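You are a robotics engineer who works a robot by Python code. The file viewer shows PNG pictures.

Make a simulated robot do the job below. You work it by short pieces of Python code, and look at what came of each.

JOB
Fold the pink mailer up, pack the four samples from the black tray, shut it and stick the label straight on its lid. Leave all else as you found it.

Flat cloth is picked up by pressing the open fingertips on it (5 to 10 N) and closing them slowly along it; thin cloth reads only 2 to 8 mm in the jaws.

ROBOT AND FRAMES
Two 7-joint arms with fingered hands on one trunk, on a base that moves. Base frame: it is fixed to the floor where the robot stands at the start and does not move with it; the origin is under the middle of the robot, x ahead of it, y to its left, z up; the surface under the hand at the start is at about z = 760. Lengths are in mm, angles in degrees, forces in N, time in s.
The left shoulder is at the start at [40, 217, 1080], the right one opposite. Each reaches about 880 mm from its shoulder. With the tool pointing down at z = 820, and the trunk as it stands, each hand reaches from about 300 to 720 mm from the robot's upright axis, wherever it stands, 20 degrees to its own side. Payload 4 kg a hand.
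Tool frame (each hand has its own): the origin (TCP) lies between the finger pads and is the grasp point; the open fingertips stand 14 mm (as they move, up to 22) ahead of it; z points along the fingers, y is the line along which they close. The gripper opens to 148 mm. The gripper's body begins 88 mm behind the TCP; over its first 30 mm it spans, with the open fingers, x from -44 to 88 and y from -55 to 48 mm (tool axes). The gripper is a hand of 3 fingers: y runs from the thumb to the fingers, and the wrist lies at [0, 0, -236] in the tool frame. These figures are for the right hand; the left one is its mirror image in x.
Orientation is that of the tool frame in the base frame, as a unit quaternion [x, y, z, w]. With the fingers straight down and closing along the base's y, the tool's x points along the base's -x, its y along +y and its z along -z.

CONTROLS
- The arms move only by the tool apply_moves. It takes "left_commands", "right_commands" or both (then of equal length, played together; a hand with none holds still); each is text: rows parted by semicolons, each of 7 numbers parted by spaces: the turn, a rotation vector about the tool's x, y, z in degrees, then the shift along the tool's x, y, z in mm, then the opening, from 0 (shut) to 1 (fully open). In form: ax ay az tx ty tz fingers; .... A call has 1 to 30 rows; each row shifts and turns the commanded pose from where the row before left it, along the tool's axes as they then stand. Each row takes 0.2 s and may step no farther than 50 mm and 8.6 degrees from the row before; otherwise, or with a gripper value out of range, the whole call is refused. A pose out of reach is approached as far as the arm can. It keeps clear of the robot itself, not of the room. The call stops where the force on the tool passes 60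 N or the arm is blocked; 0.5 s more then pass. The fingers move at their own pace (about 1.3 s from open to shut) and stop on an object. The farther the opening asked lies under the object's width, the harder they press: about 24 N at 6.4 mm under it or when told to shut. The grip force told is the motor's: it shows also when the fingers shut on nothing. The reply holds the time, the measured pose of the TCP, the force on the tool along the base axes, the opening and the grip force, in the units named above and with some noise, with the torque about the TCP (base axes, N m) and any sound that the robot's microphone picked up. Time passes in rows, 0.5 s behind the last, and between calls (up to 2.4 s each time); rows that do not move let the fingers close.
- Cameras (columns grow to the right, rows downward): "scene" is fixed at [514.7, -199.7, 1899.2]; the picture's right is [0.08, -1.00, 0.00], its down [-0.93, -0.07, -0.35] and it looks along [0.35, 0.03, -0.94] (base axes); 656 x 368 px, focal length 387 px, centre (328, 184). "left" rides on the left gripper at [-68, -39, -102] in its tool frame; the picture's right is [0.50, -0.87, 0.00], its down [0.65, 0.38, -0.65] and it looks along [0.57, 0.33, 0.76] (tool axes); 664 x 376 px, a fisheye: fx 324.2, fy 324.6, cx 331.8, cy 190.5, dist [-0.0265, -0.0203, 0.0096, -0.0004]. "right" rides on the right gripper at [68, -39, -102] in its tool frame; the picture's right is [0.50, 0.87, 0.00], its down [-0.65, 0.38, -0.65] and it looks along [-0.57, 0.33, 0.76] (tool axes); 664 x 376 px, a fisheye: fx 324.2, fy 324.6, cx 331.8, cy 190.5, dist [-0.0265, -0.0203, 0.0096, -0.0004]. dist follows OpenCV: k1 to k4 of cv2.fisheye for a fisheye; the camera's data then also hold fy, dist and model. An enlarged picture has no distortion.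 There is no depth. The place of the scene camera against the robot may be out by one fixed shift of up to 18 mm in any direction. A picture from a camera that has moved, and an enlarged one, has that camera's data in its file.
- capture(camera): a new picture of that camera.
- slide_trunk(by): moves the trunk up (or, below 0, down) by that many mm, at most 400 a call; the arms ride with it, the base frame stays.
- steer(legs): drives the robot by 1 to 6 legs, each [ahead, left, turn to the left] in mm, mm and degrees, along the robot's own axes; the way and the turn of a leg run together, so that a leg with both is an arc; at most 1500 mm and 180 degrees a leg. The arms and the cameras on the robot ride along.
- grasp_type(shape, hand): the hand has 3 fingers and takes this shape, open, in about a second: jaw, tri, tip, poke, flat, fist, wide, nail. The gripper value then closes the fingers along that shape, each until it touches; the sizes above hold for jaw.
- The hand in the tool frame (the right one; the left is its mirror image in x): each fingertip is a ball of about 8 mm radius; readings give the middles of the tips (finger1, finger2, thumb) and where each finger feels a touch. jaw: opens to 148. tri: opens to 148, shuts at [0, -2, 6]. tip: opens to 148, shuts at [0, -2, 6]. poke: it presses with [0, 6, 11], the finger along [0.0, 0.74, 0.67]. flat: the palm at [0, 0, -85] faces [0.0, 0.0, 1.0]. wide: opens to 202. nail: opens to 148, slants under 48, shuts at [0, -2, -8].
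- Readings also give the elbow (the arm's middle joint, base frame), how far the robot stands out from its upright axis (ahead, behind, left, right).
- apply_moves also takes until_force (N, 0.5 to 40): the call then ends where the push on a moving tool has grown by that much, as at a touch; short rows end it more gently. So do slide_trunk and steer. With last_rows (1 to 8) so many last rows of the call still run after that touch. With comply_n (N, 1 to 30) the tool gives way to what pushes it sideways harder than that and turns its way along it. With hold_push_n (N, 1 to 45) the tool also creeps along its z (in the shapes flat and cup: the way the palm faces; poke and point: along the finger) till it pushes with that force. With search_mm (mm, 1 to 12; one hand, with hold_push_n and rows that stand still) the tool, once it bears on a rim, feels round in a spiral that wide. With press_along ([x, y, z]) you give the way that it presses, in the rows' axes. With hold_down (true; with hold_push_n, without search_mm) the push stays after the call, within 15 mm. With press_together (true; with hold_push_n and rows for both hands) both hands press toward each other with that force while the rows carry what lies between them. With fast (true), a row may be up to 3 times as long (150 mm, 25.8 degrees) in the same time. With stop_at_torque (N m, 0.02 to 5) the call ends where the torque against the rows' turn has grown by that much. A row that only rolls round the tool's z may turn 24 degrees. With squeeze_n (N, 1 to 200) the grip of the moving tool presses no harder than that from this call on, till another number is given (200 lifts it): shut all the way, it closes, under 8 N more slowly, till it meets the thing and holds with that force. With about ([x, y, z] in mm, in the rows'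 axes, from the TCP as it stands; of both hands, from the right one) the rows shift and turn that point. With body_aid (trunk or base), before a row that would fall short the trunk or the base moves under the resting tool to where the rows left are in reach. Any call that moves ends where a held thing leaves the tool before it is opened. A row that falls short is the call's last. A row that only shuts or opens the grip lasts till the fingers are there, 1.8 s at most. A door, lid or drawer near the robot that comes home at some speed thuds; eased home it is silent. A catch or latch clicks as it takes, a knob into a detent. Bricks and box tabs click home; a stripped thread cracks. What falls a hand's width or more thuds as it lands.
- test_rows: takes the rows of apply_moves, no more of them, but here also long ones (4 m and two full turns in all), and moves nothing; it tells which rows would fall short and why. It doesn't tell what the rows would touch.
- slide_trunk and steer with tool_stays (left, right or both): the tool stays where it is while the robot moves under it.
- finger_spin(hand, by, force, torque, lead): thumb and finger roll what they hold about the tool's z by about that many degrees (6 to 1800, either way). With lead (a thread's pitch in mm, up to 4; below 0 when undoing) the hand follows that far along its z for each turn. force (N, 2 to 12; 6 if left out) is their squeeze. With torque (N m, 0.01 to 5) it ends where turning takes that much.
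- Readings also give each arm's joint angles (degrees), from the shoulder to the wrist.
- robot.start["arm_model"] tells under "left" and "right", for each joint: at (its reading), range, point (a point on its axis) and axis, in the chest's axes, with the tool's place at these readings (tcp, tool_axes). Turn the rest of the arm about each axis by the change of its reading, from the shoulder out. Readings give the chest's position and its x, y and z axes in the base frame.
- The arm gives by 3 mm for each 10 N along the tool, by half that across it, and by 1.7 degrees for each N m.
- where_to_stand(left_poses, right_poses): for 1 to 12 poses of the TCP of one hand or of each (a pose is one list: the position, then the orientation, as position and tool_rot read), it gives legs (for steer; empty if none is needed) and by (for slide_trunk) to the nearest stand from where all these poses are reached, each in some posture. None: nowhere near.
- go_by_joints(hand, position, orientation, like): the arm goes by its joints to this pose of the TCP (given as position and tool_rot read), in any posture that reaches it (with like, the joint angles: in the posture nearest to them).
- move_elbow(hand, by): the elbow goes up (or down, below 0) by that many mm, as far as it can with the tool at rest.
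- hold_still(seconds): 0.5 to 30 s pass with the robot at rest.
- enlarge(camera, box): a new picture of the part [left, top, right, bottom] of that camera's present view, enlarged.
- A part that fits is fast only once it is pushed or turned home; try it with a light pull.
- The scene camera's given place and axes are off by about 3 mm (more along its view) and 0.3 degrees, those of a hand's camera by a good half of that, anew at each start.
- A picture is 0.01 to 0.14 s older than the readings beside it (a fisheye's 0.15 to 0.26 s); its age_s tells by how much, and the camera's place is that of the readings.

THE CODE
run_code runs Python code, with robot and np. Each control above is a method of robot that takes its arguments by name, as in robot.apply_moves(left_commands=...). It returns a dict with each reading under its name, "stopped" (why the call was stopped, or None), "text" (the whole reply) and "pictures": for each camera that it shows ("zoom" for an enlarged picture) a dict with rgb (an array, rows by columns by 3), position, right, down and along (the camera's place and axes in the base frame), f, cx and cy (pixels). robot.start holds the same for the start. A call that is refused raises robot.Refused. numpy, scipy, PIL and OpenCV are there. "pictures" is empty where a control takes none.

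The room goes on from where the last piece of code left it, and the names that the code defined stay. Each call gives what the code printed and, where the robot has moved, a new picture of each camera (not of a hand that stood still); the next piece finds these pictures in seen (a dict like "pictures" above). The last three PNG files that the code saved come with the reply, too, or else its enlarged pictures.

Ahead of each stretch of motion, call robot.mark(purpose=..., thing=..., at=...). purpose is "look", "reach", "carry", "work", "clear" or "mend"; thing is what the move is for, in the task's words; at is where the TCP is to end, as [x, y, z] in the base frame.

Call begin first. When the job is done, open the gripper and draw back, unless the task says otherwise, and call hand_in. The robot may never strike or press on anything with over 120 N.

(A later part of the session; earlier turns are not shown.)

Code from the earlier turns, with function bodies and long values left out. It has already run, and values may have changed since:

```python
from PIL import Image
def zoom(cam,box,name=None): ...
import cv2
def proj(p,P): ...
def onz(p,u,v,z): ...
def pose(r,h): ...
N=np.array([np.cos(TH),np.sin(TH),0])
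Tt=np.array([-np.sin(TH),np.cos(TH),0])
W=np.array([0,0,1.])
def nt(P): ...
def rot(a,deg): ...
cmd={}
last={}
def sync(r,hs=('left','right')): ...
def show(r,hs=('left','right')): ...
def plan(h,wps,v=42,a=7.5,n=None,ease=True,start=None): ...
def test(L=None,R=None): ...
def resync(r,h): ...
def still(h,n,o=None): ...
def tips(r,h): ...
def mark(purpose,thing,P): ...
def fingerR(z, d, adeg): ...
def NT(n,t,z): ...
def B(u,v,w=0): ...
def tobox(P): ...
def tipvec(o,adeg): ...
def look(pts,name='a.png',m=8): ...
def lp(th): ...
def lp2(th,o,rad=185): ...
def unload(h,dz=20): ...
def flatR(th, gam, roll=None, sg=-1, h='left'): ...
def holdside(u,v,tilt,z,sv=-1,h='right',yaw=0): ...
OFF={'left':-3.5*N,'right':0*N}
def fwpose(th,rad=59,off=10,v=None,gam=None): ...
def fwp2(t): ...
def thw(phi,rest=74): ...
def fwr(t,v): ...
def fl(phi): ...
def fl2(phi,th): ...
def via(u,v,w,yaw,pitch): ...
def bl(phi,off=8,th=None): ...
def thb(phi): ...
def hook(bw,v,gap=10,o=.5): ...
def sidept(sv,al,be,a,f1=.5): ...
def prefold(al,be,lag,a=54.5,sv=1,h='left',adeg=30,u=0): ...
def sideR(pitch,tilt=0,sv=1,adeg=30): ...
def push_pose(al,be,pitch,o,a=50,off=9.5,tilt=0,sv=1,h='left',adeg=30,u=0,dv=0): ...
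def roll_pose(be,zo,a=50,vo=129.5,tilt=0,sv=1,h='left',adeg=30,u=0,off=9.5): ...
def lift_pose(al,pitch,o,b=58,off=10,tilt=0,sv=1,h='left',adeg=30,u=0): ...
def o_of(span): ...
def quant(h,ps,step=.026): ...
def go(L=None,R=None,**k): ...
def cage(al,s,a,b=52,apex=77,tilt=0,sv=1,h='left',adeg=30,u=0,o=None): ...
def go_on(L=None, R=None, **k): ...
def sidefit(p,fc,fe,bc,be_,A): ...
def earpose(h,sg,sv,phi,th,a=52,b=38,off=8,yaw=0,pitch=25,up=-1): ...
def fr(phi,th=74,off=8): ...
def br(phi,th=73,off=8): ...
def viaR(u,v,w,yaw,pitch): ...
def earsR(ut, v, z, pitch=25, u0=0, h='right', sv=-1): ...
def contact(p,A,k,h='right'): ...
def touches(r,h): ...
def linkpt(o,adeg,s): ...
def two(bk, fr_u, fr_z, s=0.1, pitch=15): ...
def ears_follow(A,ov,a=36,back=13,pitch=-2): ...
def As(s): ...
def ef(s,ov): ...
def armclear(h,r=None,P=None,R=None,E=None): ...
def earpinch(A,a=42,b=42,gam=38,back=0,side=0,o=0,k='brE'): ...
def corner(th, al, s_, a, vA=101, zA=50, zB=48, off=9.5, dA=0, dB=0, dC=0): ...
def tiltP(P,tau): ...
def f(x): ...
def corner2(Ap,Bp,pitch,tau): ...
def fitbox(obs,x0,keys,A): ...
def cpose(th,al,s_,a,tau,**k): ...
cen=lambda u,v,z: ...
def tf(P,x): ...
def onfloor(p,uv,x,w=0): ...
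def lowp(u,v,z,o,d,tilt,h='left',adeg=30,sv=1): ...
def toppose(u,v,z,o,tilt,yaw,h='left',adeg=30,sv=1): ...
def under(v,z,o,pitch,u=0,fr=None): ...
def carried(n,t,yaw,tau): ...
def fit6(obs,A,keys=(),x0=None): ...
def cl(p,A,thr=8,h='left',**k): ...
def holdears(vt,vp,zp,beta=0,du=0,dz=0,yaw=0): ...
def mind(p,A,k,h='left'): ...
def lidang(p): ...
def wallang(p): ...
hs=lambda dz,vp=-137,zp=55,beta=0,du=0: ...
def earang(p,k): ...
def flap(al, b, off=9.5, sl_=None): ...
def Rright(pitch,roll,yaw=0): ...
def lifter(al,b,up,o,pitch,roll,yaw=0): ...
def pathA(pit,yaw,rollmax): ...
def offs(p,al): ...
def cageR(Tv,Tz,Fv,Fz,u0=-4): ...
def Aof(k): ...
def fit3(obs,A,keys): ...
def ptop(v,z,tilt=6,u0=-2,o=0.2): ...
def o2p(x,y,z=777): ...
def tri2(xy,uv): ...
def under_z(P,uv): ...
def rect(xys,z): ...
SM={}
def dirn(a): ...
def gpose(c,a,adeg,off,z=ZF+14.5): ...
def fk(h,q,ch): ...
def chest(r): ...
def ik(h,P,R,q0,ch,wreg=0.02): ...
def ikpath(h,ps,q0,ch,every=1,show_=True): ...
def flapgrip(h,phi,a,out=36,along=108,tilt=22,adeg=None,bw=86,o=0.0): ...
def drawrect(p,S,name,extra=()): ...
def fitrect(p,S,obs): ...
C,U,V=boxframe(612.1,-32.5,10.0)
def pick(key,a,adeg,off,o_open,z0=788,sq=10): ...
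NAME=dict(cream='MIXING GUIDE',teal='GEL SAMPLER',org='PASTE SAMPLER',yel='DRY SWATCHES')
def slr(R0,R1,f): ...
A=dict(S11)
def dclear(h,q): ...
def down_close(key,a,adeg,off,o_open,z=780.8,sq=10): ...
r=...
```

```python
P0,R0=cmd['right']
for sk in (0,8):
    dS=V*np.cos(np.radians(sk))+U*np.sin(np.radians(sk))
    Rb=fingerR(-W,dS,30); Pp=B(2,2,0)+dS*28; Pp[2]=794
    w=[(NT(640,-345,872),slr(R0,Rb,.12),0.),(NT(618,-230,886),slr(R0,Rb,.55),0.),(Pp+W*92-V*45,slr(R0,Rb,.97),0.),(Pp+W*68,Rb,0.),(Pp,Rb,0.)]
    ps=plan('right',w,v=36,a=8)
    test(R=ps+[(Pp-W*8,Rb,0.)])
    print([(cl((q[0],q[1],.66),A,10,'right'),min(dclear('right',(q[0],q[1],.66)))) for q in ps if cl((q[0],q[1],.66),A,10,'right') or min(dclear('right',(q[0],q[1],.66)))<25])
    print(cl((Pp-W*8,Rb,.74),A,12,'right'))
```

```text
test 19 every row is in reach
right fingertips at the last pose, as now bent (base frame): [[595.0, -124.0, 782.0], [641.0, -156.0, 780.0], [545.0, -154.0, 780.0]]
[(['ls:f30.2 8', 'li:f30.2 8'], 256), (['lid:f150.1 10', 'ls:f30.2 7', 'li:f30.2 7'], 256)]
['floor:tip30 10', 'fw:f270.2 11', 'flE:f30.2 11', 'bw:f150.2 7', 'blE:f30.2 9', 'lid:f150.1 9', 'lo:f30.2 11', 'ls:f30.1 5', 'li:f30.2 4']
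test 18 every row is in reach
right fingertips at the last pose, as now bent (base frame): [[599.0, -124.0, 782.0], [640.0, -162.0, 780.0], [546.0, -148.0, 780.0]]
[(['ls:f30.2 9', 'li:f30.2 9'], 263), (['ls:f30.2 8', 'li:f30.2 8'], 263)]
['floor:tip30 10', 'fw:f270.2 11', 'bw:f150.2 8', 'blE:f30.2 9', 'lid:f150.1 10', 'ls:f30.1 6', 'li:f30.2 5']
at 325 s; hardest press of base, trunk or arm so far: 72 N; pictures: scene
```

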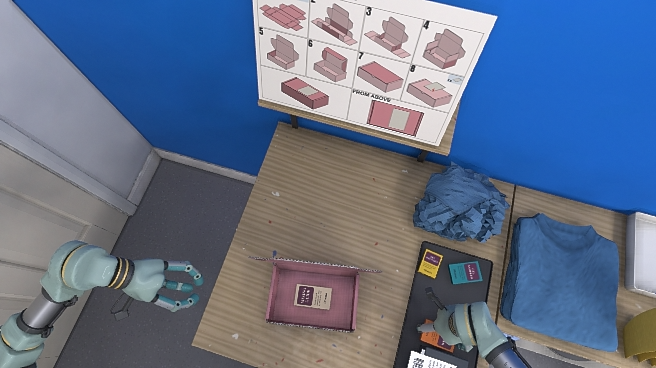

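```python
Rb=fingerR(-W,V,30); Pp=B(0,-3,0)+V*28; Pp[2]=794
w=[(NT(640,-345,872),slr(R0,Rb,.12),0.),(NT(618,-230,886),slr(R0,Rb,.55),0.),(Pp+W*92-V*45,slr(R0,Rb,.97),0.),(Pp+W*68,Rb,0.),(Pp,Rb,0.)]
ps=plan('right',w,v=36,a=8)
mark('carry','sample PASTE SAMPLER',Pp-W*7)
r=go(R=ps,quiet=True)
if not r['stopped']:
    r=go(R=plan('right',[(Pp-W*14,Rb,0.)],v=2.5,ease=False),until_force=2)
else: show(r)
print([tobox(t).round(1) for t in tips(r,'right')])
```

```text
t 331.4 stopped: stopped in row 6 (right hand): the force on the tool changed by as much as was asked; the commanded pose now lies on the row's line, as far along as the tool got
  right P [ 591.9 -133.2  787. ] nt [606.66  -7.23 787.  ] F(n,t,w) [0.9  0.09 0.6 ] tq [-0.   -0.03  0.05] w 68.3 g 10.0 q [  92.   -4. -117.   77. -102.   76. -164.]
     err [-0.94  0.87  7.  ] [-0.04  0.16 -0.16]
  >> right_touch: [[-0.8, 0.7, 5.1], [-42.6, 23.8, 5.0], [-3.1, -49.8, 5.9]]
  >> right joints allow a turn about the tool's z of: [360.0, 0.0]
  >> hardest press of base, trunk or arm so far: 72 N
  >> stops so far: 2, the hardest at 61 N
  >> stopped in row 6 (right hand): the force on the tool changed by as much as was asked; the commanded pose now lies on the row's line, as far along as the tool got
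[array([-0.7, 31. , 20.7]), array([47.1,  0.7, 20.6]), array([-48.6,  -1.3,  20.1])]
at 331 s; hardest press of base, trunk or arm so far: 72 N; pictures: scene, right
```

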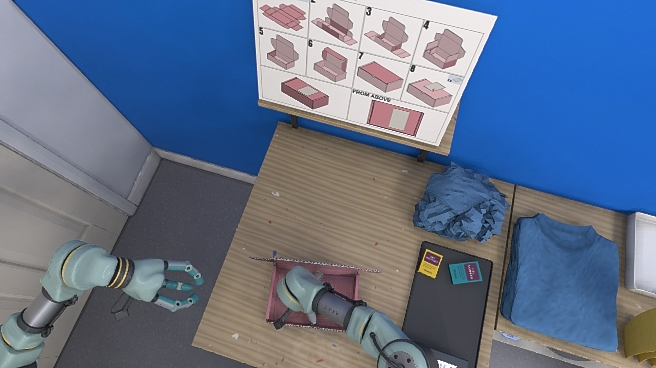

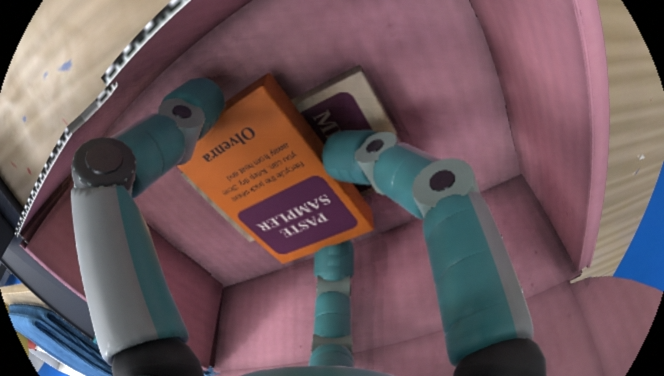

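```python
ch=chest(r)
SM['teal']['c']=NT(802,-423,778); SM['yel']['c']=NT(800,-324,775)
q0=[97,40,-120,73,-99,79,-119]
for dn,dt,dz in ((0,0,-110),(22,0,-110),(22,-50,-110),(22,0,-70),(30,0,-90)):
    c2=(ch[0]+N*dn+Tt*dt+W*dz,ch[1]); print(dn,dt,dz)
    for nm,g in (('teal',gpose(SM['teal']['c'],112.7,270,12,781)),('yel',gpose(SM['yel']['c'],-98.3,150,15,781))):
        o_=ikpath('right',[(g[0]-N*80+W*60,g[1]),(g[0]+W*45,g[1]),g],q0,c2,show_=False)
        print('   ',nm,[(q.round().astype(int).tolist(),round(e)) for q,e in o_[1:]])
```

```text
0 0 -110
    teal [([95, 14, -121, 11, -94, 107, -152], 5), ([91, 14, -120, 11, -92, 102, -149], 4)]
    yel [([97, 11, -121, 19, -93, 106, -170], 0), ([93, 11, -120, 19, -92, 101, -167], 0)]
22 0 -110
    teal [([101, 24, -121, 35, -93, 100, -137], 0), ([96, 24, -119, 35, -93, 95, -134], 0)]
    yel [([102, 20, -120, 42, -93, 98, -155], 0), ([97, 20, -119, 42, -93, 93, -152], 0)]
22 -50 -110
    teal [([101, 21, -120, 41, -94, 99, -129], 0), ([97, 22, -119, 41, -94, 94, -126], 0)]
    yel [([102, 15, -119, 43, -93, 98, -149], 0), ([97, 16, -118, 43, -93, 93, -147], 0)]
22 0 -70
    teal [([97, 24, -119, 36, -93, 96, -134], 0), ([92, 23, -118, 34, -93, 92, -133], 0)]
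    yel [([98, 20, -119, 42, -93, 94, -152], 0), ([93, 19, -118, 41, -93, 89, -151], 0)]
30 0 -90
    teal [([100, 26, -120, 42, -94, 96, -132], 0), ([95, 26, -119, 41, -94, 92, -130], 0)]
    yel [([101, 22, -119, 47, -93, 95, -150], 0), ([96, 22, -118, 47, -94, 90, -148], 0)]
at 331 s; hardest press of base, trunk or arm so far: 72 N; pictures: none, as the robot has not moved
```

```python
resync(r,'right'); P0,R0=cmd['right']
Pg,Rg=gpose(SM['teal']['c'],112.7,270,14,820)
Pi=Pg-N*20+W*70
first=[(P0+W*1.5,R0,.72)]
w=[(P0+W*30,R0,.72),(P0+W*84-V*12,R0,.66),(NT(610,-150,888),slr(R0,Rg,.4),.58),(NT(640,-290,890),slr(R0,Rg,.8),.55),(Pi,Rg,.55)]
ps=plan('right',w,v=38,a=8,start=first[0])
print([(i,cl(q,A,10,'right'),min(dclear('right',q))) for i,q in enumerate(ps) if cl(q,A,10,'right') or min(dclear('right',q))<25])
test(R=first+ps)
```

```text
[(0, ['ls:f30.2 9', 'li:f30.2 9'], 251)]
test 20 every row is in reach
right fingertips at the last pose, as now bent (base frame): [[679.0, -565.0, 884.0], [635.0, -600.0, 884.0], [664.0, -509.0, 883.0]]
at 331 s; hardest press of base, trunk or arm so far: 72 N; pictures: scene
```

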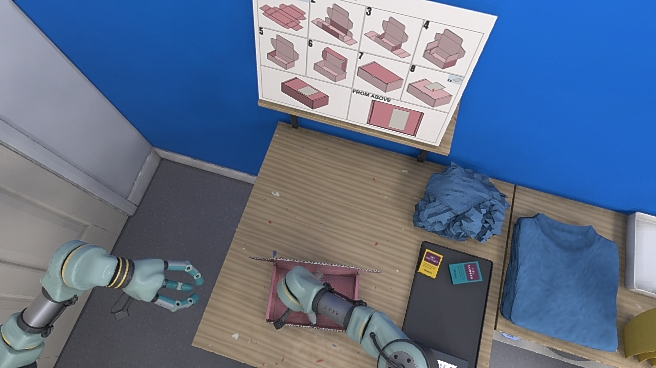

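```python
mark('clear','sample PASTE SAMPLER',P0+W*84)
r=go(R=first,quiet=True)
mark('reach','sample GEL SAMPLER',Pg)
r=go(R=ps)
if not r['stopped']:
    r=robot.steer(legs=[[20,0,0]]); print(r['stopped'],r['robot x, y, heading'])
    r=robot.slide_trunk(by=-70); sync(r); show(r); print(r['chest position'],armclear('right',r))
    pz=zoom('right',[130,0,540,320]); drawrect(pz,[SM['teal'],SM['yel']],'a.png',[np.array([t[0],t[1],765]) for t in tips(r,'right')])
```

```text
t 337.3 stopped: None
  right P [ 673.8 -565.2  887.1] nt [ 776.59 -412.76  887.1 ] F(n,t,w) [-0.23 -0.36 -0.5 ] tq [ 0.01 -0.01  0.04] w 81.4 g 0.1 q [  97.   26. -119.   40.  -94.   93. -130.]
     err [-0.57 -2.61 -2.9 ] [-0.2  -0.36  0.2 ]
  >> right joints allow a turn about the tool's z of: [300.0, -40.0]
  >> hardest press of base, trunk or arm so far: 72 N
  >> stops so far: 2, the hardest at 61 N
None [120.4, -109.0, -12.3]
t 340.4 stopped: None
  left P [592.8 105.6 923.9] nt [557.89 226.54 923.9 ] F(n,t,w) [-0.34 -0.79  0.7 ] tq [-0.    0.01  0.04] w 22.6 g 0.0 q [ 49.  72. -31. 108. -98. 104.  98.]
     err [0. 0. 0.] [0. 0. 0.]
  right P [ 694.1 -568.2  818.1] nt [ 797.07 -411.47  818.1 ] F(n,t,w) [1.25 0.37 0.6 ] tq [ 0.02 -0.02  0.02] w 81.4 g 0.1 q [  97.   26. -118.   40.  -94.   94. -130.]
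     err [0. 0. 0.] [0. 0. 0.]
  >> hardest press of base, trunk or arm so far: 72 N
  >> stops so far: 2, the hardest at 61 N
[121.4, -110.0, 1071.2] [184. 244.]
at 340 s; hardest press of base, trunk or arm so far: 72 N; pictures: scene, right, left, a.png
```

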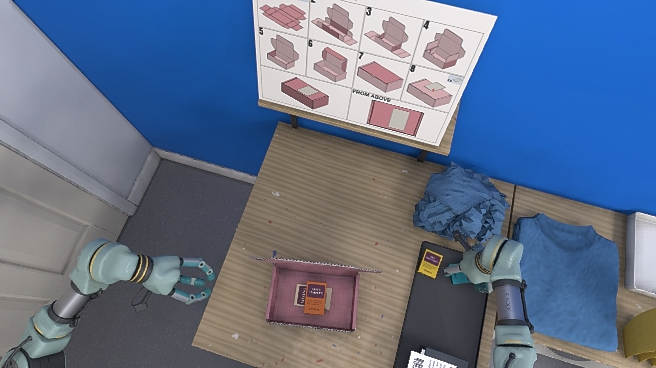

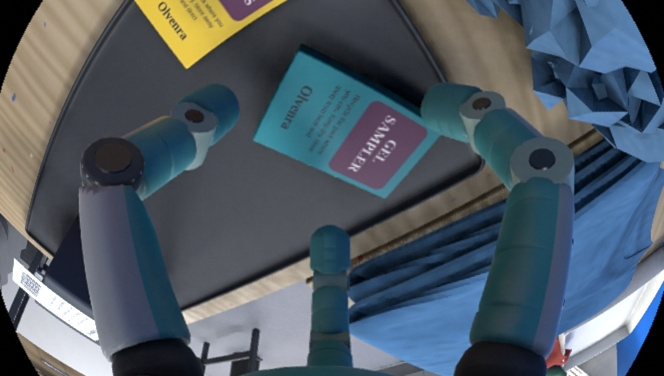

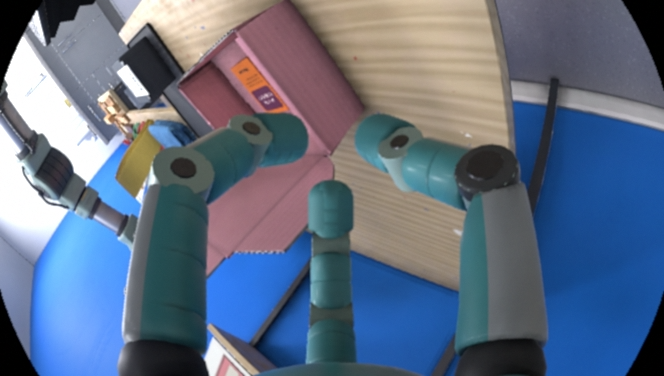

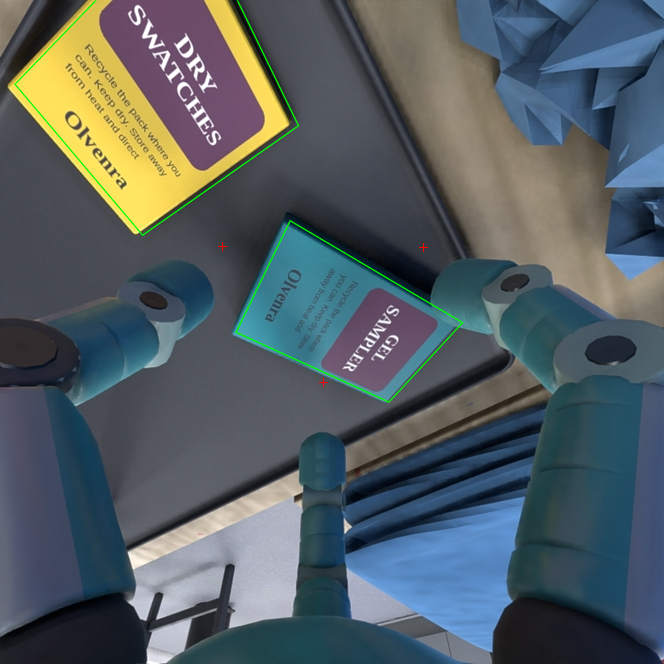

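```python
x=fitrect(pz,SM['teal'],[((-1,1),(286,222)),((-1,-1),(232,334)),((1,-1),(385,402))])
y=fitrect(pz,SM['yel'],[((-1,1),(8,88)),((-1,-1),(135,233)),((1,-1),(289,125))])
z3=zoom('right',[340,0,500,160]); im=np.asarray(z3['rgb']).astype(float); im=np.ascontiguousarray(np.clip((im/255)**0.6*255,0,255).astype('uint8'))
for n_,z_,col in ((845,765,(255,0,0)),(850,765,(0,255,0)),(855,765,(0,0,255))):
    for t_ in np.arange(-470,-340,12): cv2.circle(im,tuple(np.round(proj(z3,NT(n_,t_,z_))).astype(int).tolist()),2,col,-1)
Image.fromarray(im).save('a.png'); print([nt(t).round(1) for t in tips(r,'right')])
```

```text
[ 800.3 -422.6  778.   -67.3] was [ 802. -423.  778.] -67.3 [-0.4  0.3  0.3 -0.9  0.3  0.6]
[ 797.  -322.2  773.2   -7.8] was [ 800. -324.  775.] -8.3 [ 0.2 -1.2  1.1  1.6 -1.2 -0.1]
[array([ 844.9, -417.3,  812.3]), array([ 767.8, -449.6,  811.6]), array([ 778.6, -366.3,  812.2])]
at 340 s; hardest press of base, trunk or arm so far: 72 N; pictures: a.png
```

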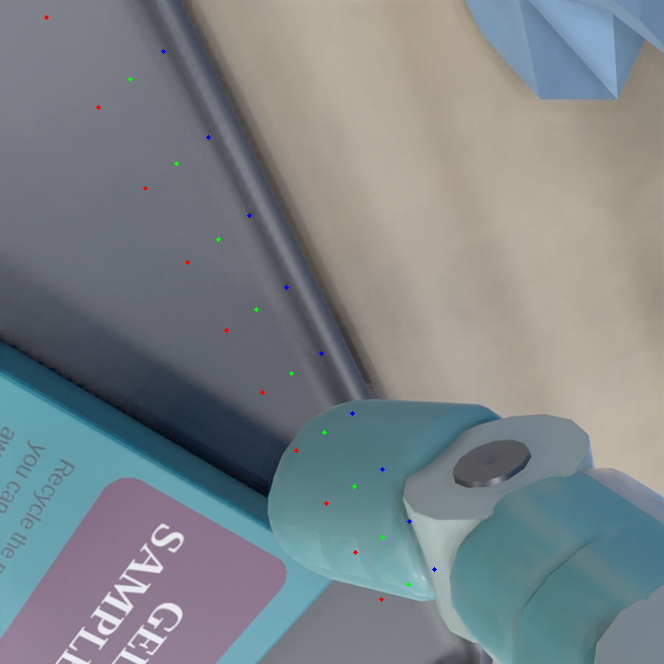

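```python
SM['teal'].update(c=NT(800.3,-422.6,778)); SM['yel'].update(c=NT(797,-322.2,773.2),a=-7.8)
r=down_close('teal',112.7,270,12,0.55,z=781.3)
if r['right_grip_force']<6 and not r['stopped']:
    r=go(R=still('right',3,0.0),squeeze_n=10); print(r['right_fingertips'],r.get('right_touch'))
if r['right_grip_force']>6 and r['right_width']>45:
    P0,R0=cmd['right']; mark('carry','sample GEL SAMPLER',P0+W*45)
    r=go(R=[(P0+W*z-N*z*z*.008,R0,0.) for z in (5,14,28,45)])
    print(r['right_fingertips'],r.get('right_touch'))
```

```text
t 341.7 stopped: None
  right P [ 691.2 -569.   781.8] nt [ 794.4  -412.86  781.8 ] F(n,t,w) [-0.1   0.49  0.4 ] tq [-0.01 -0.01 -0.02] w 81.4 g 0.2 q [  93.   26. -118.   40.  -94.   90. -129.]
     err [-1.52 -1.03  0.5 ] [ 0.03 -0.34  0.21]
  >> right joints allow a turn about the tool's z of: [300.0, -40.0]
  >> hardest press of base, trunk or arm so far: 72 N
  >> stops so far: 2, the hardest at 61 N
t 343.4 stopped: None
  right P [ 691.1 -569.3  781.3] nt [ 794.36 -413.17  781.3 ] F(n,t,w) [0.06 0.22 0.3 ] tq [-0.01 -0.02 -0.01] w 57.5 g 10.0 q [  93.   26. -118.   40.  -94.   90. -129.]
     err [-1.62 -1.33  0.  ] [ 0.03 -0.34  0.21]
  >> left_mean force: [-0.02, -0.05, 0.0]
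  >> right_mean force: [-0.15, -0.03, 0.13]
  >> right_touch: [[27.4, 18.6, 6.5], [-26.7, 18.6, 6.4], [-0.7, -29.1, 5.6]]
  >> right joints allow a turn about the tool's z of: [300.0, -40.0]
  >> hardest press of base, trunk or arm so far: 72 N
  >> stops so far: 2, the hardest at 61 N
[[32.9, 18.8, 6.1], [-33.1, 17.4, 6.6], [0.6, -34.9, 6.1]] [[27.4, 18.6, 6.5], [-26.7, 18.6, 6.4], [-0.7, -29.1, 5.6]]
t 344.9 stopped: None
  right P [ 675.2 -565.1  825.5] nt [ 777.94 -412.37  825.5 ] F(n,t,w) [-0.51 -0.01 -0.2 ] tq [-0.01 -0.02 -0.01] w 57.4 g 9.8 q [ 100.   30. -118.   51.  -96.   92. -124.]
     err [-1.67 -0.5  -0.8 ] [-0.09 -0.24  0.08]
  >> right_touch: [[28.4, 19.5, 6.4], [-26.2, 18.0, 6.0], [0.0, -28.6, 6.6]]
  >> right joints allow a turn about the tool's z of: [300.0, -40.0]
  >> hardest press of base, trunk or arm so far: 72 N
  >> stops so far: 2, the hardest at 61 N
[[33.6, 19.7, 5.9], [-32.5, 18.1, 6.4], [0.5, -33.8, 5.5]] [[28.4, 19.5, 6.4], [-26.2, 18.0, 6.0], [0.0, -28.6, 6.6]]
at 345 s; hardest press of base, trunk or arm so far: 72 N; pictures: scene, right
```

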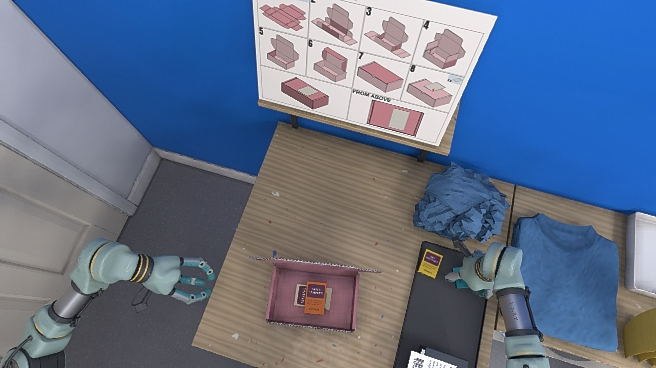

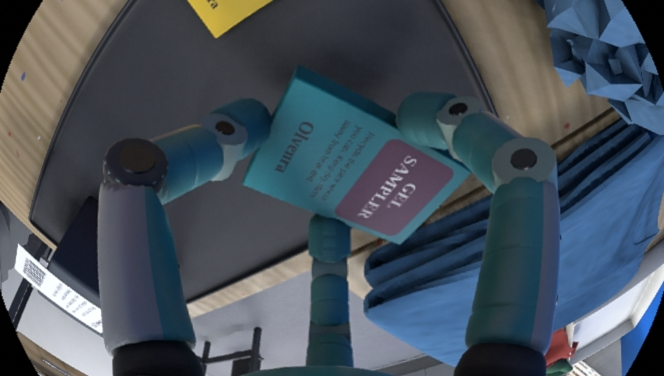

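```python
p=look([B(-80,-125,0),B(80,125,0),B(-80,125,70),B(80,-125,70)],'a.png')
im=np.asarray(p['rgb']).astype(int); m=(im[...,0]>140)&(im[...,2]<70)&(im[...,1]>55)&(im[...,1]<130)
yy,xx=np.nonzero(m); Q=np.array([tobox(onz(p,x_,y_,785.5)) for x_,y_ in zip(xx[::7],yy[::7])]); print(np.percentile(Q,[1,99],axis=0).round(1))
P0,R0=cmd['right']; Rb=fingerR(-W,-U,270); Pp=B(-13,-2,0); Pp[2]=809
w=[(NT(690,-365,868),slr(R0,Rb,.25),0.),(NT(618,-240,886),slr(R0,Rb,.65),0.),(Pp+W*77-V*45,slr(R0,Rb,.97),0.),(Pp+W*53,Rb,0.),(Pp,Rb,0.)]
ps=plan('right',w,v=36,a=8)
test(R=ps+[(Pp-W*8,Rb,0.)])
print([(i,cl((q[0],q[1],.42),A,10,'right'),min(dclear('right',(q[0],q[1],.42)))) for i,q in enumerate(ps) if cl((q[0],q[1],.42),A,10,'right') or min(dclear('right',(q[0],q[1],.42)))<25])
print(cl((Pp-W*8,Rb,.5),A,12,'right'))
```

```text
[[ -8.6 -31.2  24.5]
 [ 41.9  22.4  24.5]]
test 17 every row is in reach
right fingertips at the last pose, as now bent (base frame): [[599.0, -127.0, 795.0], [595.0, -193.0, 795.0], [545.0, -160.0, 794.0]]
[(14, ['fw:f270.3 9'], 228), (15, ['fw:f270.2 1'], 227)]
['fw:f270.2 -3']
at 345 s; hardest press of base, trunk or arm so far: 72 N; pictures: scene, a.png
```

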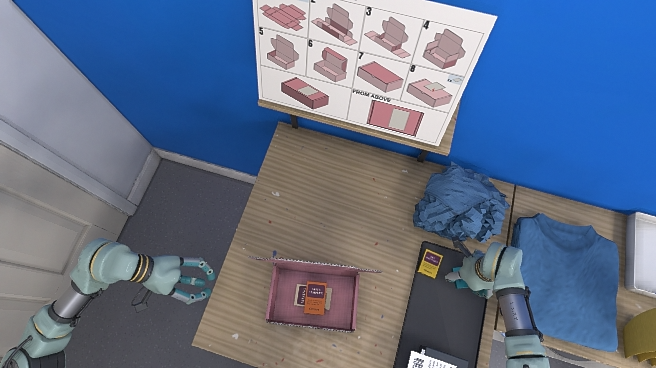

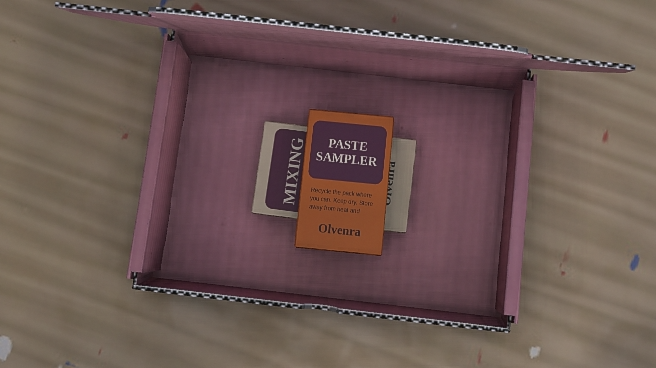

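```python
Pp=B(-4,-4,0); Pp[2]=809
w=[(NT(690,-365,868),slr(R0,Rb,.25),0.),(NT(618,-240,886),slr(R0,Rb,.65),0.),(Pp+W*77-V*45,slr(R0,Rb,.97),0.),(Pp+W*53,Rb,0.),(Pp,Rb,0.)]
ps=plan('right',w,v=36,a=8)
print(cl((Pp-W*8,Rb,.48),A,12,'right'))
mark('carry','sample GEL SAMPLER',Pp-W*7)
r=go(R=ps,quiet=True)
if not r['stopped']:
    r=go(R=plan('right',[(Pp-W*14,Rb,0.)],v=2.5,ease=False),until_force=2)
else: show(r)
print([tobox(t).round(1) for t in tips(r,'right')],armclear('right',r))
```

```text
['fw:f270.2 6']
t 350.8 stopped: stopped in row 5 (right hand): the force on the tool changed by as much as was asked; the commanded pose now lies on the row's line, as far along as the tool got
  right P [ 589.2 -162.1  803.5] nt [610.03 -36.06 803.5 ] F(n,t,w) [-1.32  0.44  0.7 ] tq [-0.01  0.04  0.  ] w 57.2 g 10.1 q [ 101.    3. -111.   90. -102.   82. -132.]
     err [1.37 0.81 8.5 ] [ 0.24 -0.09 -0.11]
  >> right_touch: [[27.1, 20.3, 5.5], [-27.2, 19.5, 4.8], [0.3, -27.9, 6.4]]
  >> right joints allow a turn about the tool's z of: [330.0, -40.0]
  >> hardest press of base, trunk or arm so far: 72 N
  >> stops so far: 2, the hardest at 61 N
  >> stopped in row 5 (right hand): the force on the tool changed by as much as was asked; the commanded pose now lies on the row's line, as far along as the tool got
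[array([16.6, 30.4, 37.5]), array([ 16.3, -34.8,  37.1]), array([-36.8,  -3.6,  36.6])] [214. 229.]
at 351 s; hardest press of base, trunk or arm so far: 72 N; pictures: scene, right
```

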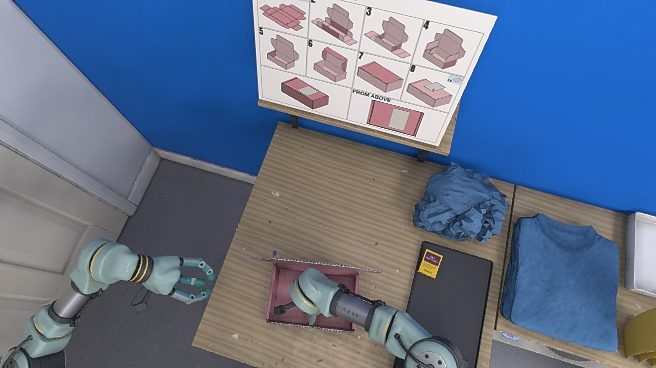

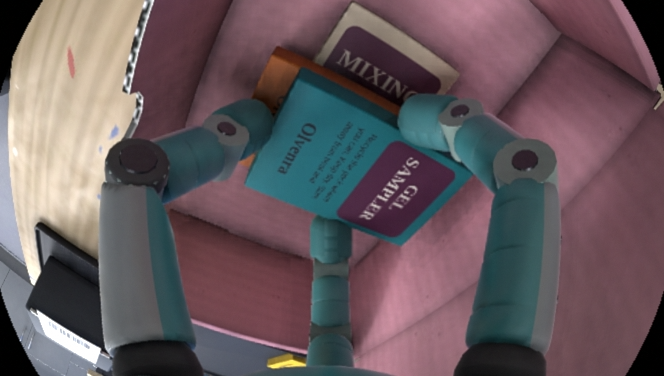

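```python
resync(r,'right'); P0,R0=cmd['right']
Pg,Rg=gpose(SM['yel']['c'],-97.8,150,12,812)
first=[(P0+W*1.5,R0,.48)]
w=[(P0+W*30,R0,.48),(P0+W*68-V*10,R0,.48),(NT(608,-150,886),slr(R0,Rg,.4),.52),(NT(640,-290,884),slr(R0,Rg,.85),.6),(NT(735,-335,858),Rg,.64),(Pg,Rg,.64)]
ps=plan('right',w,v=38,a=8,start=first[0])
bad=[(i,cl(q,A,12,'right'),min(dclear('right',q))) for i,q in enumerate(ps) if cl(q,A,12,'right') or min(dclear('right',q))<25]; print(bad)
test(R=first+ps+[(Pg-W*33,Rg,.64)])
```

```text
[]
test 17 every row is in reach
right fingertips at the last pose, as now bent (base frame): [[746.0, -487.0, 774.0], [695.0, -528.0, 774.0], [686.0, -467.0, 773.0]]
at 351 s; hardest press of base, trunk or arm so far: 72 N; pictures: scene
```

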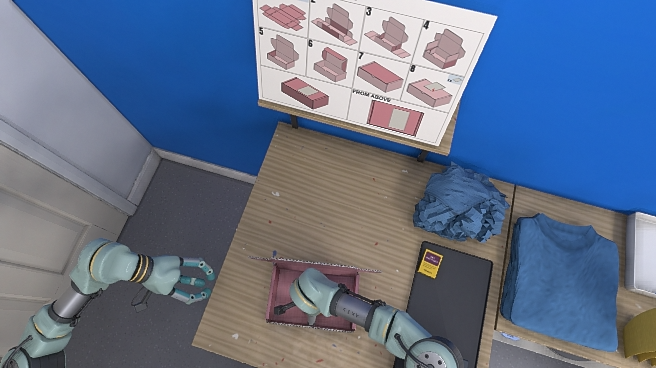

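```python
mark('clear','sample GEL SAMPLER',P0+W*68)
r=go(R=first,quiet=True)
mark('reach','sample DRY SWATCHES',Pg)
r=go(R=ps)
pz=zoom('right',[130,0,540,320]); drawrect(pz,[SM['yel']],'a.png',[np.array([t[0],t[1],765]) for t in tips(r,'right')])
print([nt(t).round(1) for t in tips(r,'right')])
```

```text
t 355.2 stopped: None
  right P [ 706.6 -492.2  814.5] nt [ 793.49 -334.53  814.5 ] F(n,t,w) [-0.29 -0.06 -0.3 ] tq [ 0.   -0.01 -0.01] w 92.0 g 0.1 q [  98.   21. -118.   47.  -95.   92. -149.]
     err [-1.93 -0.04  2.5 ] [0.  0.  0.3]
  >> right joints allow a turn about the tool's z of: [320.0, -20.0]
  >> hardest press of base, trunk or arm so far: 72 N
  >> stops so far: 2, the hardest at 61 N
[array([ 844.1, -313.5,  808.9]), array([ 785.5, -388. ,  808.8]), array([ 749.4, -300.5,  808.7])]
at 355 s; hardest press of base, trunk or arm so far: 72 N; pictures: scene, right, a.png
```

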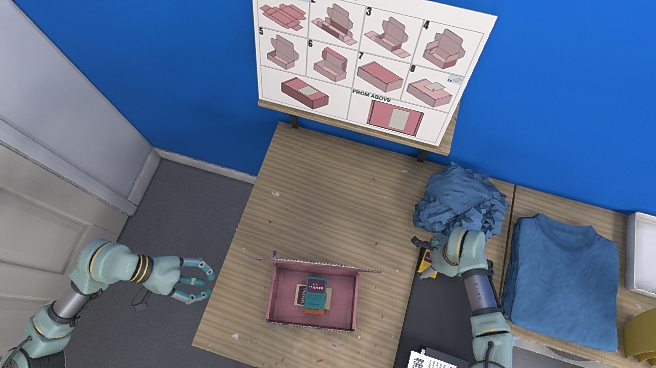

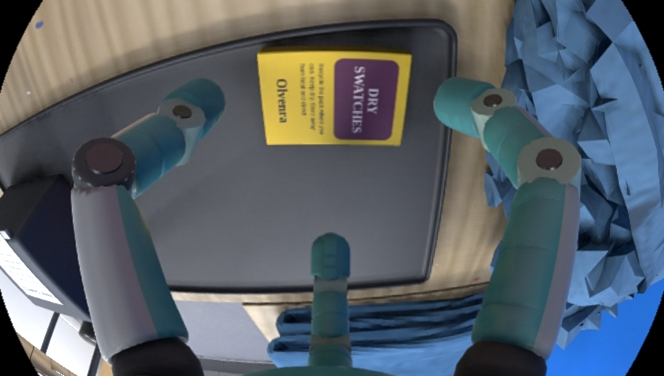

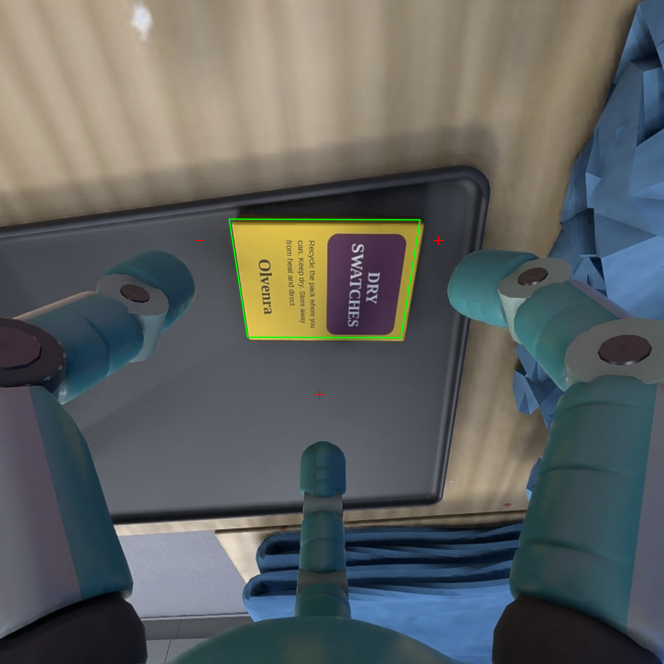

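```python
y=fitrect(pz,SM['yel'],[((-1,1),(231,221)),((1,1),(424,223)),((1,-1),(405,341)),((-1,-1),(247,339))])
SM['yel'].update(c=NT(*y[:3]),a=y[3])
r=pick('yel',y[3]-90,150,10,0.64,z0=787)
print([nt(t).round(1) for t in tips(r,'right')])
if pose(r,'right')[0][2]<781.5:
    resync(r,'right'); P0,R0=cmd['right']
    r=go(R=still('right',1,0.0),squeeze_n=10,quiet=True)
    for i in range(4):
        if r['right_grip_force']>6: break
        r=go(R=still('right',3,0.0),squeeze_n=10,quiet=True); print(r['right_fingertips'])
    show(r,['right']); print(r['right_fingertips'])
```

```text
[ 798.1 -322.4  776.    -8.2] was [ 797.  -322.2  773.2] -7.8 [-0.3 -0.4  0.5 -0.4 -1.6  0.2  1.2  0.9]
t 358.7 stopped: stopped in row 7 (right hand): the force on the tool changed by as much as was asked; the commanded pose now lies on the row's line, as far along as the tool got
  right P [ 712.1 -490.6  779.2] nt [ 798.54 -331.83  779.2 ] F(n,t,w) [-0.14  0.17  0.3 ] tq [-0.02 -0.05  0.01] w 91.9 g 0.1 q [  94.   20. -117.   43.  -95.   89. -148.]
     err [-0.02  0.08  8.2 ] [ 0.04 -0.11  0.15]
  >> right_touch: [[50.0, 31.2, 11.3], -, -]
  >> right joints allow a turn about the tool's z of: [320.0, -20.0]
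  >> hardest press of base, trunk or arm so far: 72 N
  >> stops so far: 2, the hardest at 61 N
  >> stopped in row 7 (right hand): the force on the tool changed by as much as was asked; the commanded pose now lies on the row's line, as far along as the tool got
[array([ 849.3, -311.2,  773.7]), array([ 791.5, -386. ,  773. ]), array([ 754.7, -297.4,  773.4])]
[[42.2, 24.4, 6.0], [-21.8, 12.8, 6.5], [0.1, -48.8, 5.9]]
[[39.6, 24.4, 6.1], [-18.1, 9.6, 4.7], [0.4, -46.0, 5.8]]
t 362.1 stopped: None
  right P [ 710.4 -490.7  778.2] nt [ 796.9  -332.28  778.2 ] F(n,t,w) [0.07 0.63 0.9 ] tq [ 0.04 -0.08 -0.02] w 64.9 g 10.1 q [  93.   20. -117.   43.  -95.   89. -148.]
     err [-1.7 -0.1 -1. ] [-0.11 -0.04 -0.  ]
  >> left_mean force: [-0.09, 0.1, 0.43]
  >> right_mean force: [-0.08, -0.07, 1.56]
  >> right_touch: [[38.4, 19.5, 7.0], [-12.9, 7.7, 5.4], [3.4, -41.9, 5.9]]
  >> right joints allow a turn about the tool's z of: [320.0, -20.0]
  >> hardest press of base, trunk or arm so far: 72 N
  >> stops so far: 2, the hardest at 61 N
[[39.6, 24.4, 6.1], [-18.1, 9.6, 4.7], [0.4, -46.0, 5.8]]
at 362 s; hardest press of base, trunk or arm so far: 72 N; pictures: scene, right
```

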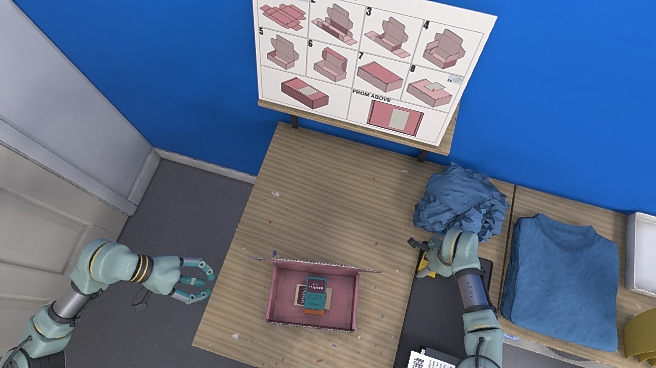

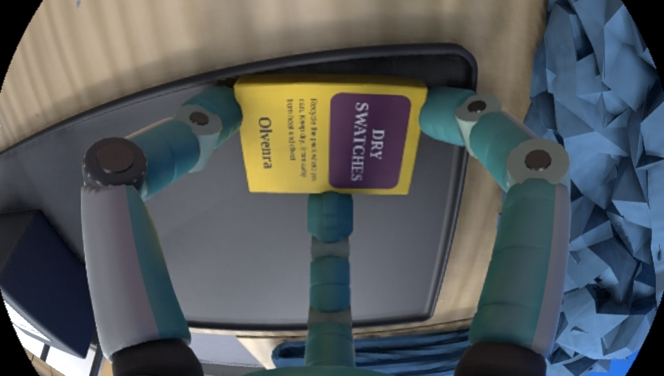

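```python
P0,R0=cmd['right']; Rb=fingerR(-W,-V,150); Pp=B(3,-13,0); Pp[2]=820
lift=[(P0+W*z-N*z*z*.008,R0,0.) for z in (5,14,28,45)]
w=[(NT(715,-335,866),slr(R0,Rb,.25),0.),(NT(622,-250,886),slr(R0,Rb,.65),0.),(Pp+W*66-V*45,slr(R0,Rb,.97),0.),(Pp+W*44,Rb,0.),(Pp,Rb,0.)]
ps=lift+plan('right',w,v=36,a=8,start=lift[-1])
bad=[(i,cl((q[0],q[1],.52),A,10,'right'),min(dclear('right',(q[0],q[1],.52)))) for i,q in enumerate(ps[3:]) if cl((q[0],q[1],.52),A,10,'right') or min(dclear('right',(q[0],q[1],.52)))<25]
print(bad,cl((Pp-W*8,Rb,.6),A,14,'right')); test(R=ps)
if not bad:
    mark('carry','sample DRY SWATCHES',Pp-W*8)
    r=go(R=ps,quiet=True)
    if not r['stopped']:
        r=go(R=plan('right',[(Pp-W*14,Rb,0.)],v=2.5,ease=False),until_force=2)
    else: show(r)
    print([tobox(t).round(1) for t in tips(r,'right')])
```

```text
[] ['bw:f30.2 13', 'lid:f30.1 10']
test 18 every row is in reach
right fingertips at the last pose, as now bent (base frame): [[635.0, -152.0, 811.0], [592.0, -194.0, 813.0], [555.0, -149.0, 811.0]]
t 368.1 stopped: stopped in row 4 (right hand): the force on the tool changed by as much as was asked; the commanded pose now lies on the row's line, as far along as the tool got
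  right P [ 593.6 -174.5  814.4] nt [616.91 -47.27 814.4 ] F(n,t,w) [-0.02  0.1  -0.4 ] tq [-0.03  0.01  0.04] w 64.4 g 10.1 q [ 102.    5. -110.   89. -102.   85. -105.]
     err [-0.91 -2.35  8.4 ] [-0.01  0.26 -0.1 ]
  >> right_touch: [[37.3, 19.1, 4.3], [-13.5, 8.1, 4.6], [2.8, -40.8, 4.7]]
  >> right joints allow a turn about the tool's z of: [310.0, -60.0]
  >> hardest press of base, trunk or arm so far: 72 N
  >> stops so far: 2, the hardest at 61 N
  >> stopped in row 4 (right hand): the force on the tool changed by as much as was asked; the commanded pose now lies on the row's line, as far along as the tool got
[array([42.8,  6. , 48.4]), array([  3.8, -35.5,  47.6]), array([-37.4,   8. ,  47.8])]
at 368 s; hardest press of base, trunk or arm so far: 72 N; pictures: scene, right
```

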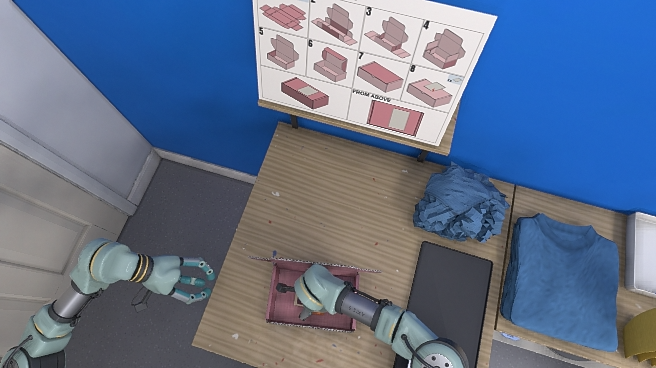

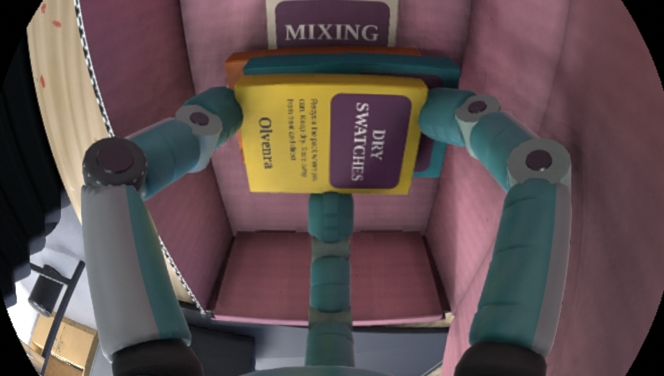

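```python
BW=85.5
def lidfr(phi,bw=None):
    bw=bw or BW
    hinge=B(72,0)+70*(U*np.cos(np.radians(bw))+W*np.sin(np.radians(bw)))
    d2=W*np.cos(np.radians(phi))-U*np.sin(np.radians(phi)); n2=-U*np.cos(np.radians(phi))-W*np.sin(np.radians(phi))
    return hinge,d2,n2
def fcage(h,phi,a,rr,psi,outs,along,tilt,adeg,o=None,gap=9.5,back=0,side=0):
    sv=1 if h=='left' else -1; hinge,d2,n2=lidfr(phi)
    e=sv*V*np.cos(np.radians(a))+n2*np.sin(np.radians(a)); nin=n2*np.cos(np.radians(a))-sv*V*np.sin(np.radians(a))
    z=-d2*np.cos(np.radians(tilt))-e*np.sin(np.radians(tilt)); e2=e*np.cos(np.radians(tilt))-d2*np.sin(np.radians(tilt))
    z,n3=z*np.cos(np.radians(side))+nin*np.sin(np.radians(side)),nin*np.cos(np.radians(side))-z*np.sin(np.radians(side))
    R=fingerR(z,n3*np.cos(np.radians(psi))-e2*np.sin(np.radians(psi)),adeg)
    oo=(rr-8)/74; X=hinge+sv*106*V+outs*e+along*d2+gap*nin
    return X-R@tipvec(oo,adeg)-z*back+OFF[h],R,(oo if o is None else o)
def psi_of(rr): return max(0,np.degrees(np.arccos(min(1,19/(np.sqrt(3)*rr))))-30)
def flapseq(h,adeg,ph0=0):
    s=[('in',ph0,0,fcage(h,ph0,0,25,0,30,112,22,adeg,gap=18,back=45)),('in',ph0,0,fcage(h,ph0,0,25,0,30,112,22,adeg,gap=18))]
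    for a in (0,22,45): s.append(('brk',ph0,a,fcage(h,ph0,a,25,psi_of(25)+3,14,114,22,adeg)))
    for a,rr,os_ in ((65,19,22),(85,13,32)): s.append(('cls',ph0,a,fcage(h,ph0,a,rr,psi_of(rr),os_,111,22,adeg)))
    for ph,t_ in ((ph0,20),(20,16),(40,12),(55,9)): s.append(('lid',ph,102,fcage(h,ph,102,10,0,34,108,t_,adeg,o=0.03)))
    return s
for h,adeg in (('left',30),('right',150)):
    for tag,ph,a,q in flapseq(h,adeg):
        Aq={**A,'lid':ph+90-BW,'lF':a,'rF':a,'bw':BW}
        print(h,tag,ph,a,tobox(q[0]).round(),cl(q,Aq,9,h))
print(tobox(np.array([*r['robot x, y, heading'][:2],762])),chest(r)[0])
```

```text
left in 0 0 [ 81. 156. 229.] []
left in 0 0 [ 81. 139. 187.] ['lF:tip30 9']
left brk 0 0 [ 85. 137. 184.] ['lid:tip30 8', 'lF:f150.3 -3']
left brk 0 22 [ 72. 139. 184.] ['lid:tip30 8', 'lF:f150.3 -3']
left brk 0 45 [ 60. 135. 184.] ['lid:tip30 8', 'lF:f150.3 -3']
left cls 0 65 [ 49. 127. 183.] ['lF:f150.3 0']
left cls 0 85 [ 40. 113. 186.] ['lF:tip30 0']
left lid 0 102 [ 39. 100. 183.] ['lF:tip150 -3']
left lid 20 102 [  2. 100. 165.] ['lF:tip270 -3']
left lid 40 102 [-26. 100. 135.] ['lid:f270.2 9', 'lF:tip270 -3']
left lid 55 102 [-39. 100. 107.] ['fw:f150.2 3', 'flE:f150.2 6', 'lid:f270.2 8', 'lF:tip150 -3', 'lo:f150.2 5', 'ls:f150.2 4', 'li:f150.2 4']
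right in 0 0 [  84. -155.  229.] []
right in 0 0 [  84. -138.  187.] ['rF:tip150 9']
right brk 0 0 [  88. -136.  184.] ['lid:tip150 8', 'rF:f30.3 -3']
right brk 0 22 [  76. -138.  184.] ['lid:tip150 8', 'rF:f30.3 -3']
right brk 0 45 [  64. -135.  184.] ['lid:tip150 8', 'rF:f30.3 -3']
right cls 0 65 [  52. -126.  183.] ['rF:f30.3 0']
right cls 0 85 [  43. -113.  186.] ['rF:tip150 1']
right lid 0 102 [ 42. -99. 183.] ['rF:tip30 -3']
right lid 20 102 [  6. -99. 165.] ['rF:tip270 -3']
right lid 40 102 [-22. -99. 135.] ['lid:f270.2 9', 'rF:tip270 -3']
right lid 55 102 [-35. -99. 107.] ['fw:f30.2 3', 'frE:f30.2 6', 'lid:f270.2 8', 'rF:tip270 -3', 'ro:f30.2 5', 'rs:f30.2 4', 'ri:f30.2 4']
[-473.13   33.56    1.  ] [ 121.8 -109.  1071.3]
at 368 s; hardest press of base, trunk or arm so far: 72 N; pictures: none, as the robot has not moved
```

```python
def chest_at(D,v0,z,dyaw=0):
    Rz=rot(W,dyaw); Uu=Rz@U; Vv=Rz@V; P=B(-D,v0)+Uu*3; P[2]=z
    return P,np.stack([Uu,Vv,W],1)
import time; t0=time.time()
for D,z in ((560,1070),(560,1170),(590,1120)):
    c2=chest_at(D,0,z)
    for h,adegs,q0 in (('left',(30,150),r['left_joint angles']),('right',(150,270),r['right_joint angles'])):
        for adeg in adegs:
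            seq=[s[3] for s in flapseq(h,adeg)]
            P_,R_,_=fk(h,q0,c2); pre=plan(h,[seq[0]],v=100,a=8,start=(P_,R_,0))[::3]
            o_=ikpath(h,pre+seq,q0,c2,show_=False)[len(pre):]
            print(D,z,h,adeg,[(o_[i][0].round().astype(int).tolist()) for i in (0,7,10)],'maxerr',round(max(e for q,e in o_)))
print(time.time()-t0)
```

```text
560 1070 left 30 [[99, 21, -79, 44, -114, 119, -73], [91, 20, -74, 88, -155, 127, 59], [124, -3, -145, 129, -162, 88, 168]] maxerr 33
560 1070 left 150 [[97, 21, -72, 44, -122, 123, 45], [88, 19, -68, 85, -162, 135, 170], [34, 38, -29, 129, -162, 84, 170]] maxerr 106
560 1070 right 150 [[107, 20, -105, 42, -86, 107, -72], [112, 20, -108, 87, -115, 92, 81], [123, -2, -145, 129, -162, 88, 168]] maxerr 34
560 1070 right 270 [[107, 28, -100, 62, -90, 94, -170], [110, 21, -105, 87, -119, 95, -41], [123, -2, -145, 129, -162, 88, 48]] maxerr 33
560 1170 left 30 [[88, 24, -76, 52, -115, 108, -66], [79, 21, -74, 90, -162, 121, 64], [108, -4, -145, 118, -162, 91, 163]] maxerr 55
560 1170 left 150 [[85, 24, -69, 53, -123, 113, 52], [77, 19, -68, 83, -162, 125, 170], [-8, -21, 7, 118, -162, 42, 107]] maxerr 97
560 1170 right 150 [[98, 24, -102, 51, -86, 94, -65], [100, 21, -107, 89, -126, 87, 88], [108, -4, -145, 118, -162, 90, 163]] maxerr 55
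560 1170 right 270 [[98, 29, -101, 63, -90, 85, -170], [99, 21, -106, 89, -127, 88, -33], [108, -4, -145, 118, -162, 90, 43]] maxerr 55
590 1120 left 30 [[96, 14, -80, 27, -115, 116, -83], [86, 19, -75, 81, -156, 120, 59], [115, -1, -145, 119, -162, 85, 162]] maxerr 42
590 1120 left 150 [[94, 14, -73, 27, -123, 119, 36], [83, 17, -69, 78, -162, 126, 170], [27, 34, -30, 119, -162, 69, 170]] maxerr 102
590 1120 right 150 [[100, 12, -107, 22, -87, 110, -85], [105, 18, -107, 80, -119, 88, 79], [115, 0, -145, 118, -162, 85, 162]] maxerr 42
590 1120 right 270 [[102, 26, -101, 58, -90, 88, -170], [103, 19, -105, 80, -122, 91, -42], [115, 0, -145, 118, -162, 85, 42]] maxerr 42
13.551080226898193
at 368 s; hardest press of base, trunk or arm so far: 72 N; pictures: none, as the robot has not moved
```

```python
def flapseq(h,adeg,ph0=0,side=20,a_end=100,ph_end=53):
    s=[('in',ph0,0,fcage(h,ph0,0,25,0,30,112,22,adeg,gap=18,back=45)),('in',ph0,0,fcage(h,ph0,0,25,0,30,112,22,adeg,gap=18))]
    for a in (0,22,45): s.append(('brk',ph0,a,fcage(h,ph0,a,25,psi_of(25)+1,14,114,22,adeg)))
    for a,rr,os_ in ((65,19,22),(85,13,32)): s.append(('cls',ph0,a,fcage(h,ph0,a,rr,psi_of(rr),os_,111,20,adeg)))
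    for ph,t_,f in ((ph0,16,.3),(20,12,.7),(40,8,1),(ph_end,6,1)): s.append(('lid',ph,a_end,fcage(h,ph,a_end,10,0,34,108,t_,adeg,o=0.03,side=side*f)))
    return s
for D,z,side in ((550,1000,0),(550,1000,12),(550,1000,22),(550,1070,22),(550,940,12),(575,1020,18)):
    c2=chest_at(D,0,z)
    for h,adegs,q0 in (('left',(30,),[99,21,-79,44,-114,119,-73]),):
        for adeg in adegs:
            seq=[s[3] for s in flapseq(h,adeg,side=side)]
            o_=ikpath(h,seq,q0,c2,show_=False)
            print(D,z,side,h,adeg,[(o_[i][0].round().astype(int).tolist()) for i in (0,7,10)],[round(e) for q,e in o_])
for tag,ph,a,q in flapseq('left',30,side=18)[6:]:
    Aq={**A,'lid':ph+90-BW,'lF':a,'rF':a,'bw':BW}
    print(tag,ph,a,tobox(q[0]).round(),cl(q,Aq,9,'left'))
```

```text
550 1000 0 left 30 [[107, 18, -83, 38, -114, 128, -79], [100, 19, -74, 81, -148, 133, 50], [136, 3, -145, 136, -162, 78, 168]] [0, 0, 0, 0, 0, 0, 0, 0, 0, 0, 7]
550 1000 12 left 30 [[107, 18, -83, 38, -114, 128, -79], [98, 21, -71, 83, -147, 131, 51], [126, 27, -130, 136, -162, 75, 142]] [0, 0, 0, 0, 0, 0, 0, 0, 0, 0, 29]
550 1000 22 left 30 [[107, 18, -83, 38, -114, 128, -79], [96, 22, -68, 84, -146, 130, 52], [84, 51, -83, 136, -162, 75, 99]] [0, 0, 0, 0, 0, 0, 0, 0, 0, 0, 29]
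550 1070 22 left 30 [[99, 24, -78, 50, -114, 119, -69], [88, 24, -68, 90, -150, 125, 57], [40, 45, -44, 131, -162, 72, 69]] [0, 0, 0, 0, 0, 0, 0, 0, 0, 12, 41]
550 940 12 left 30 [[114, 7, -91, 11, -119, 142, -102], [104, 18, -69, 76, -149, 138, 43], [131, 30, -127, 138, -162, 77, 140]] [3, 0, 0, 0, 0, 0, 0, 0, 0, 0, 11]
575 1020 18 left 30 [[106, 8, -86, 13, -117, 131, -96], [94, 20, -69, 78, -149, 128, 49], [98, 45, -102, 130, -162, 71, 110]] [0, 0, 0, 0, 0, 0, 0, 0, 0, 0, 33]
cls 0 85 [ 40. 113. 186.] ['lF:tip30 0']
lid 0 100 [ 39. 101. 183.] ['lF:tip150 -3']
lid 20 100 [  3. 102. 163.] ['lF:tip150 -4']
lid 40 100 [-23. 102. 133.] ['lF:tip150 -4']
lid 53 100 [-35. 102. 109.] ['fw:f150.2 8', 'lF:tip150 -4', 'lo:f150.2 5', 'ls:f150.2 5', 'li:f150.2 8']
at 368 s; hardest press of base, trunk or arm so far: 72 N; pictures: none, as the robot has not moved
```

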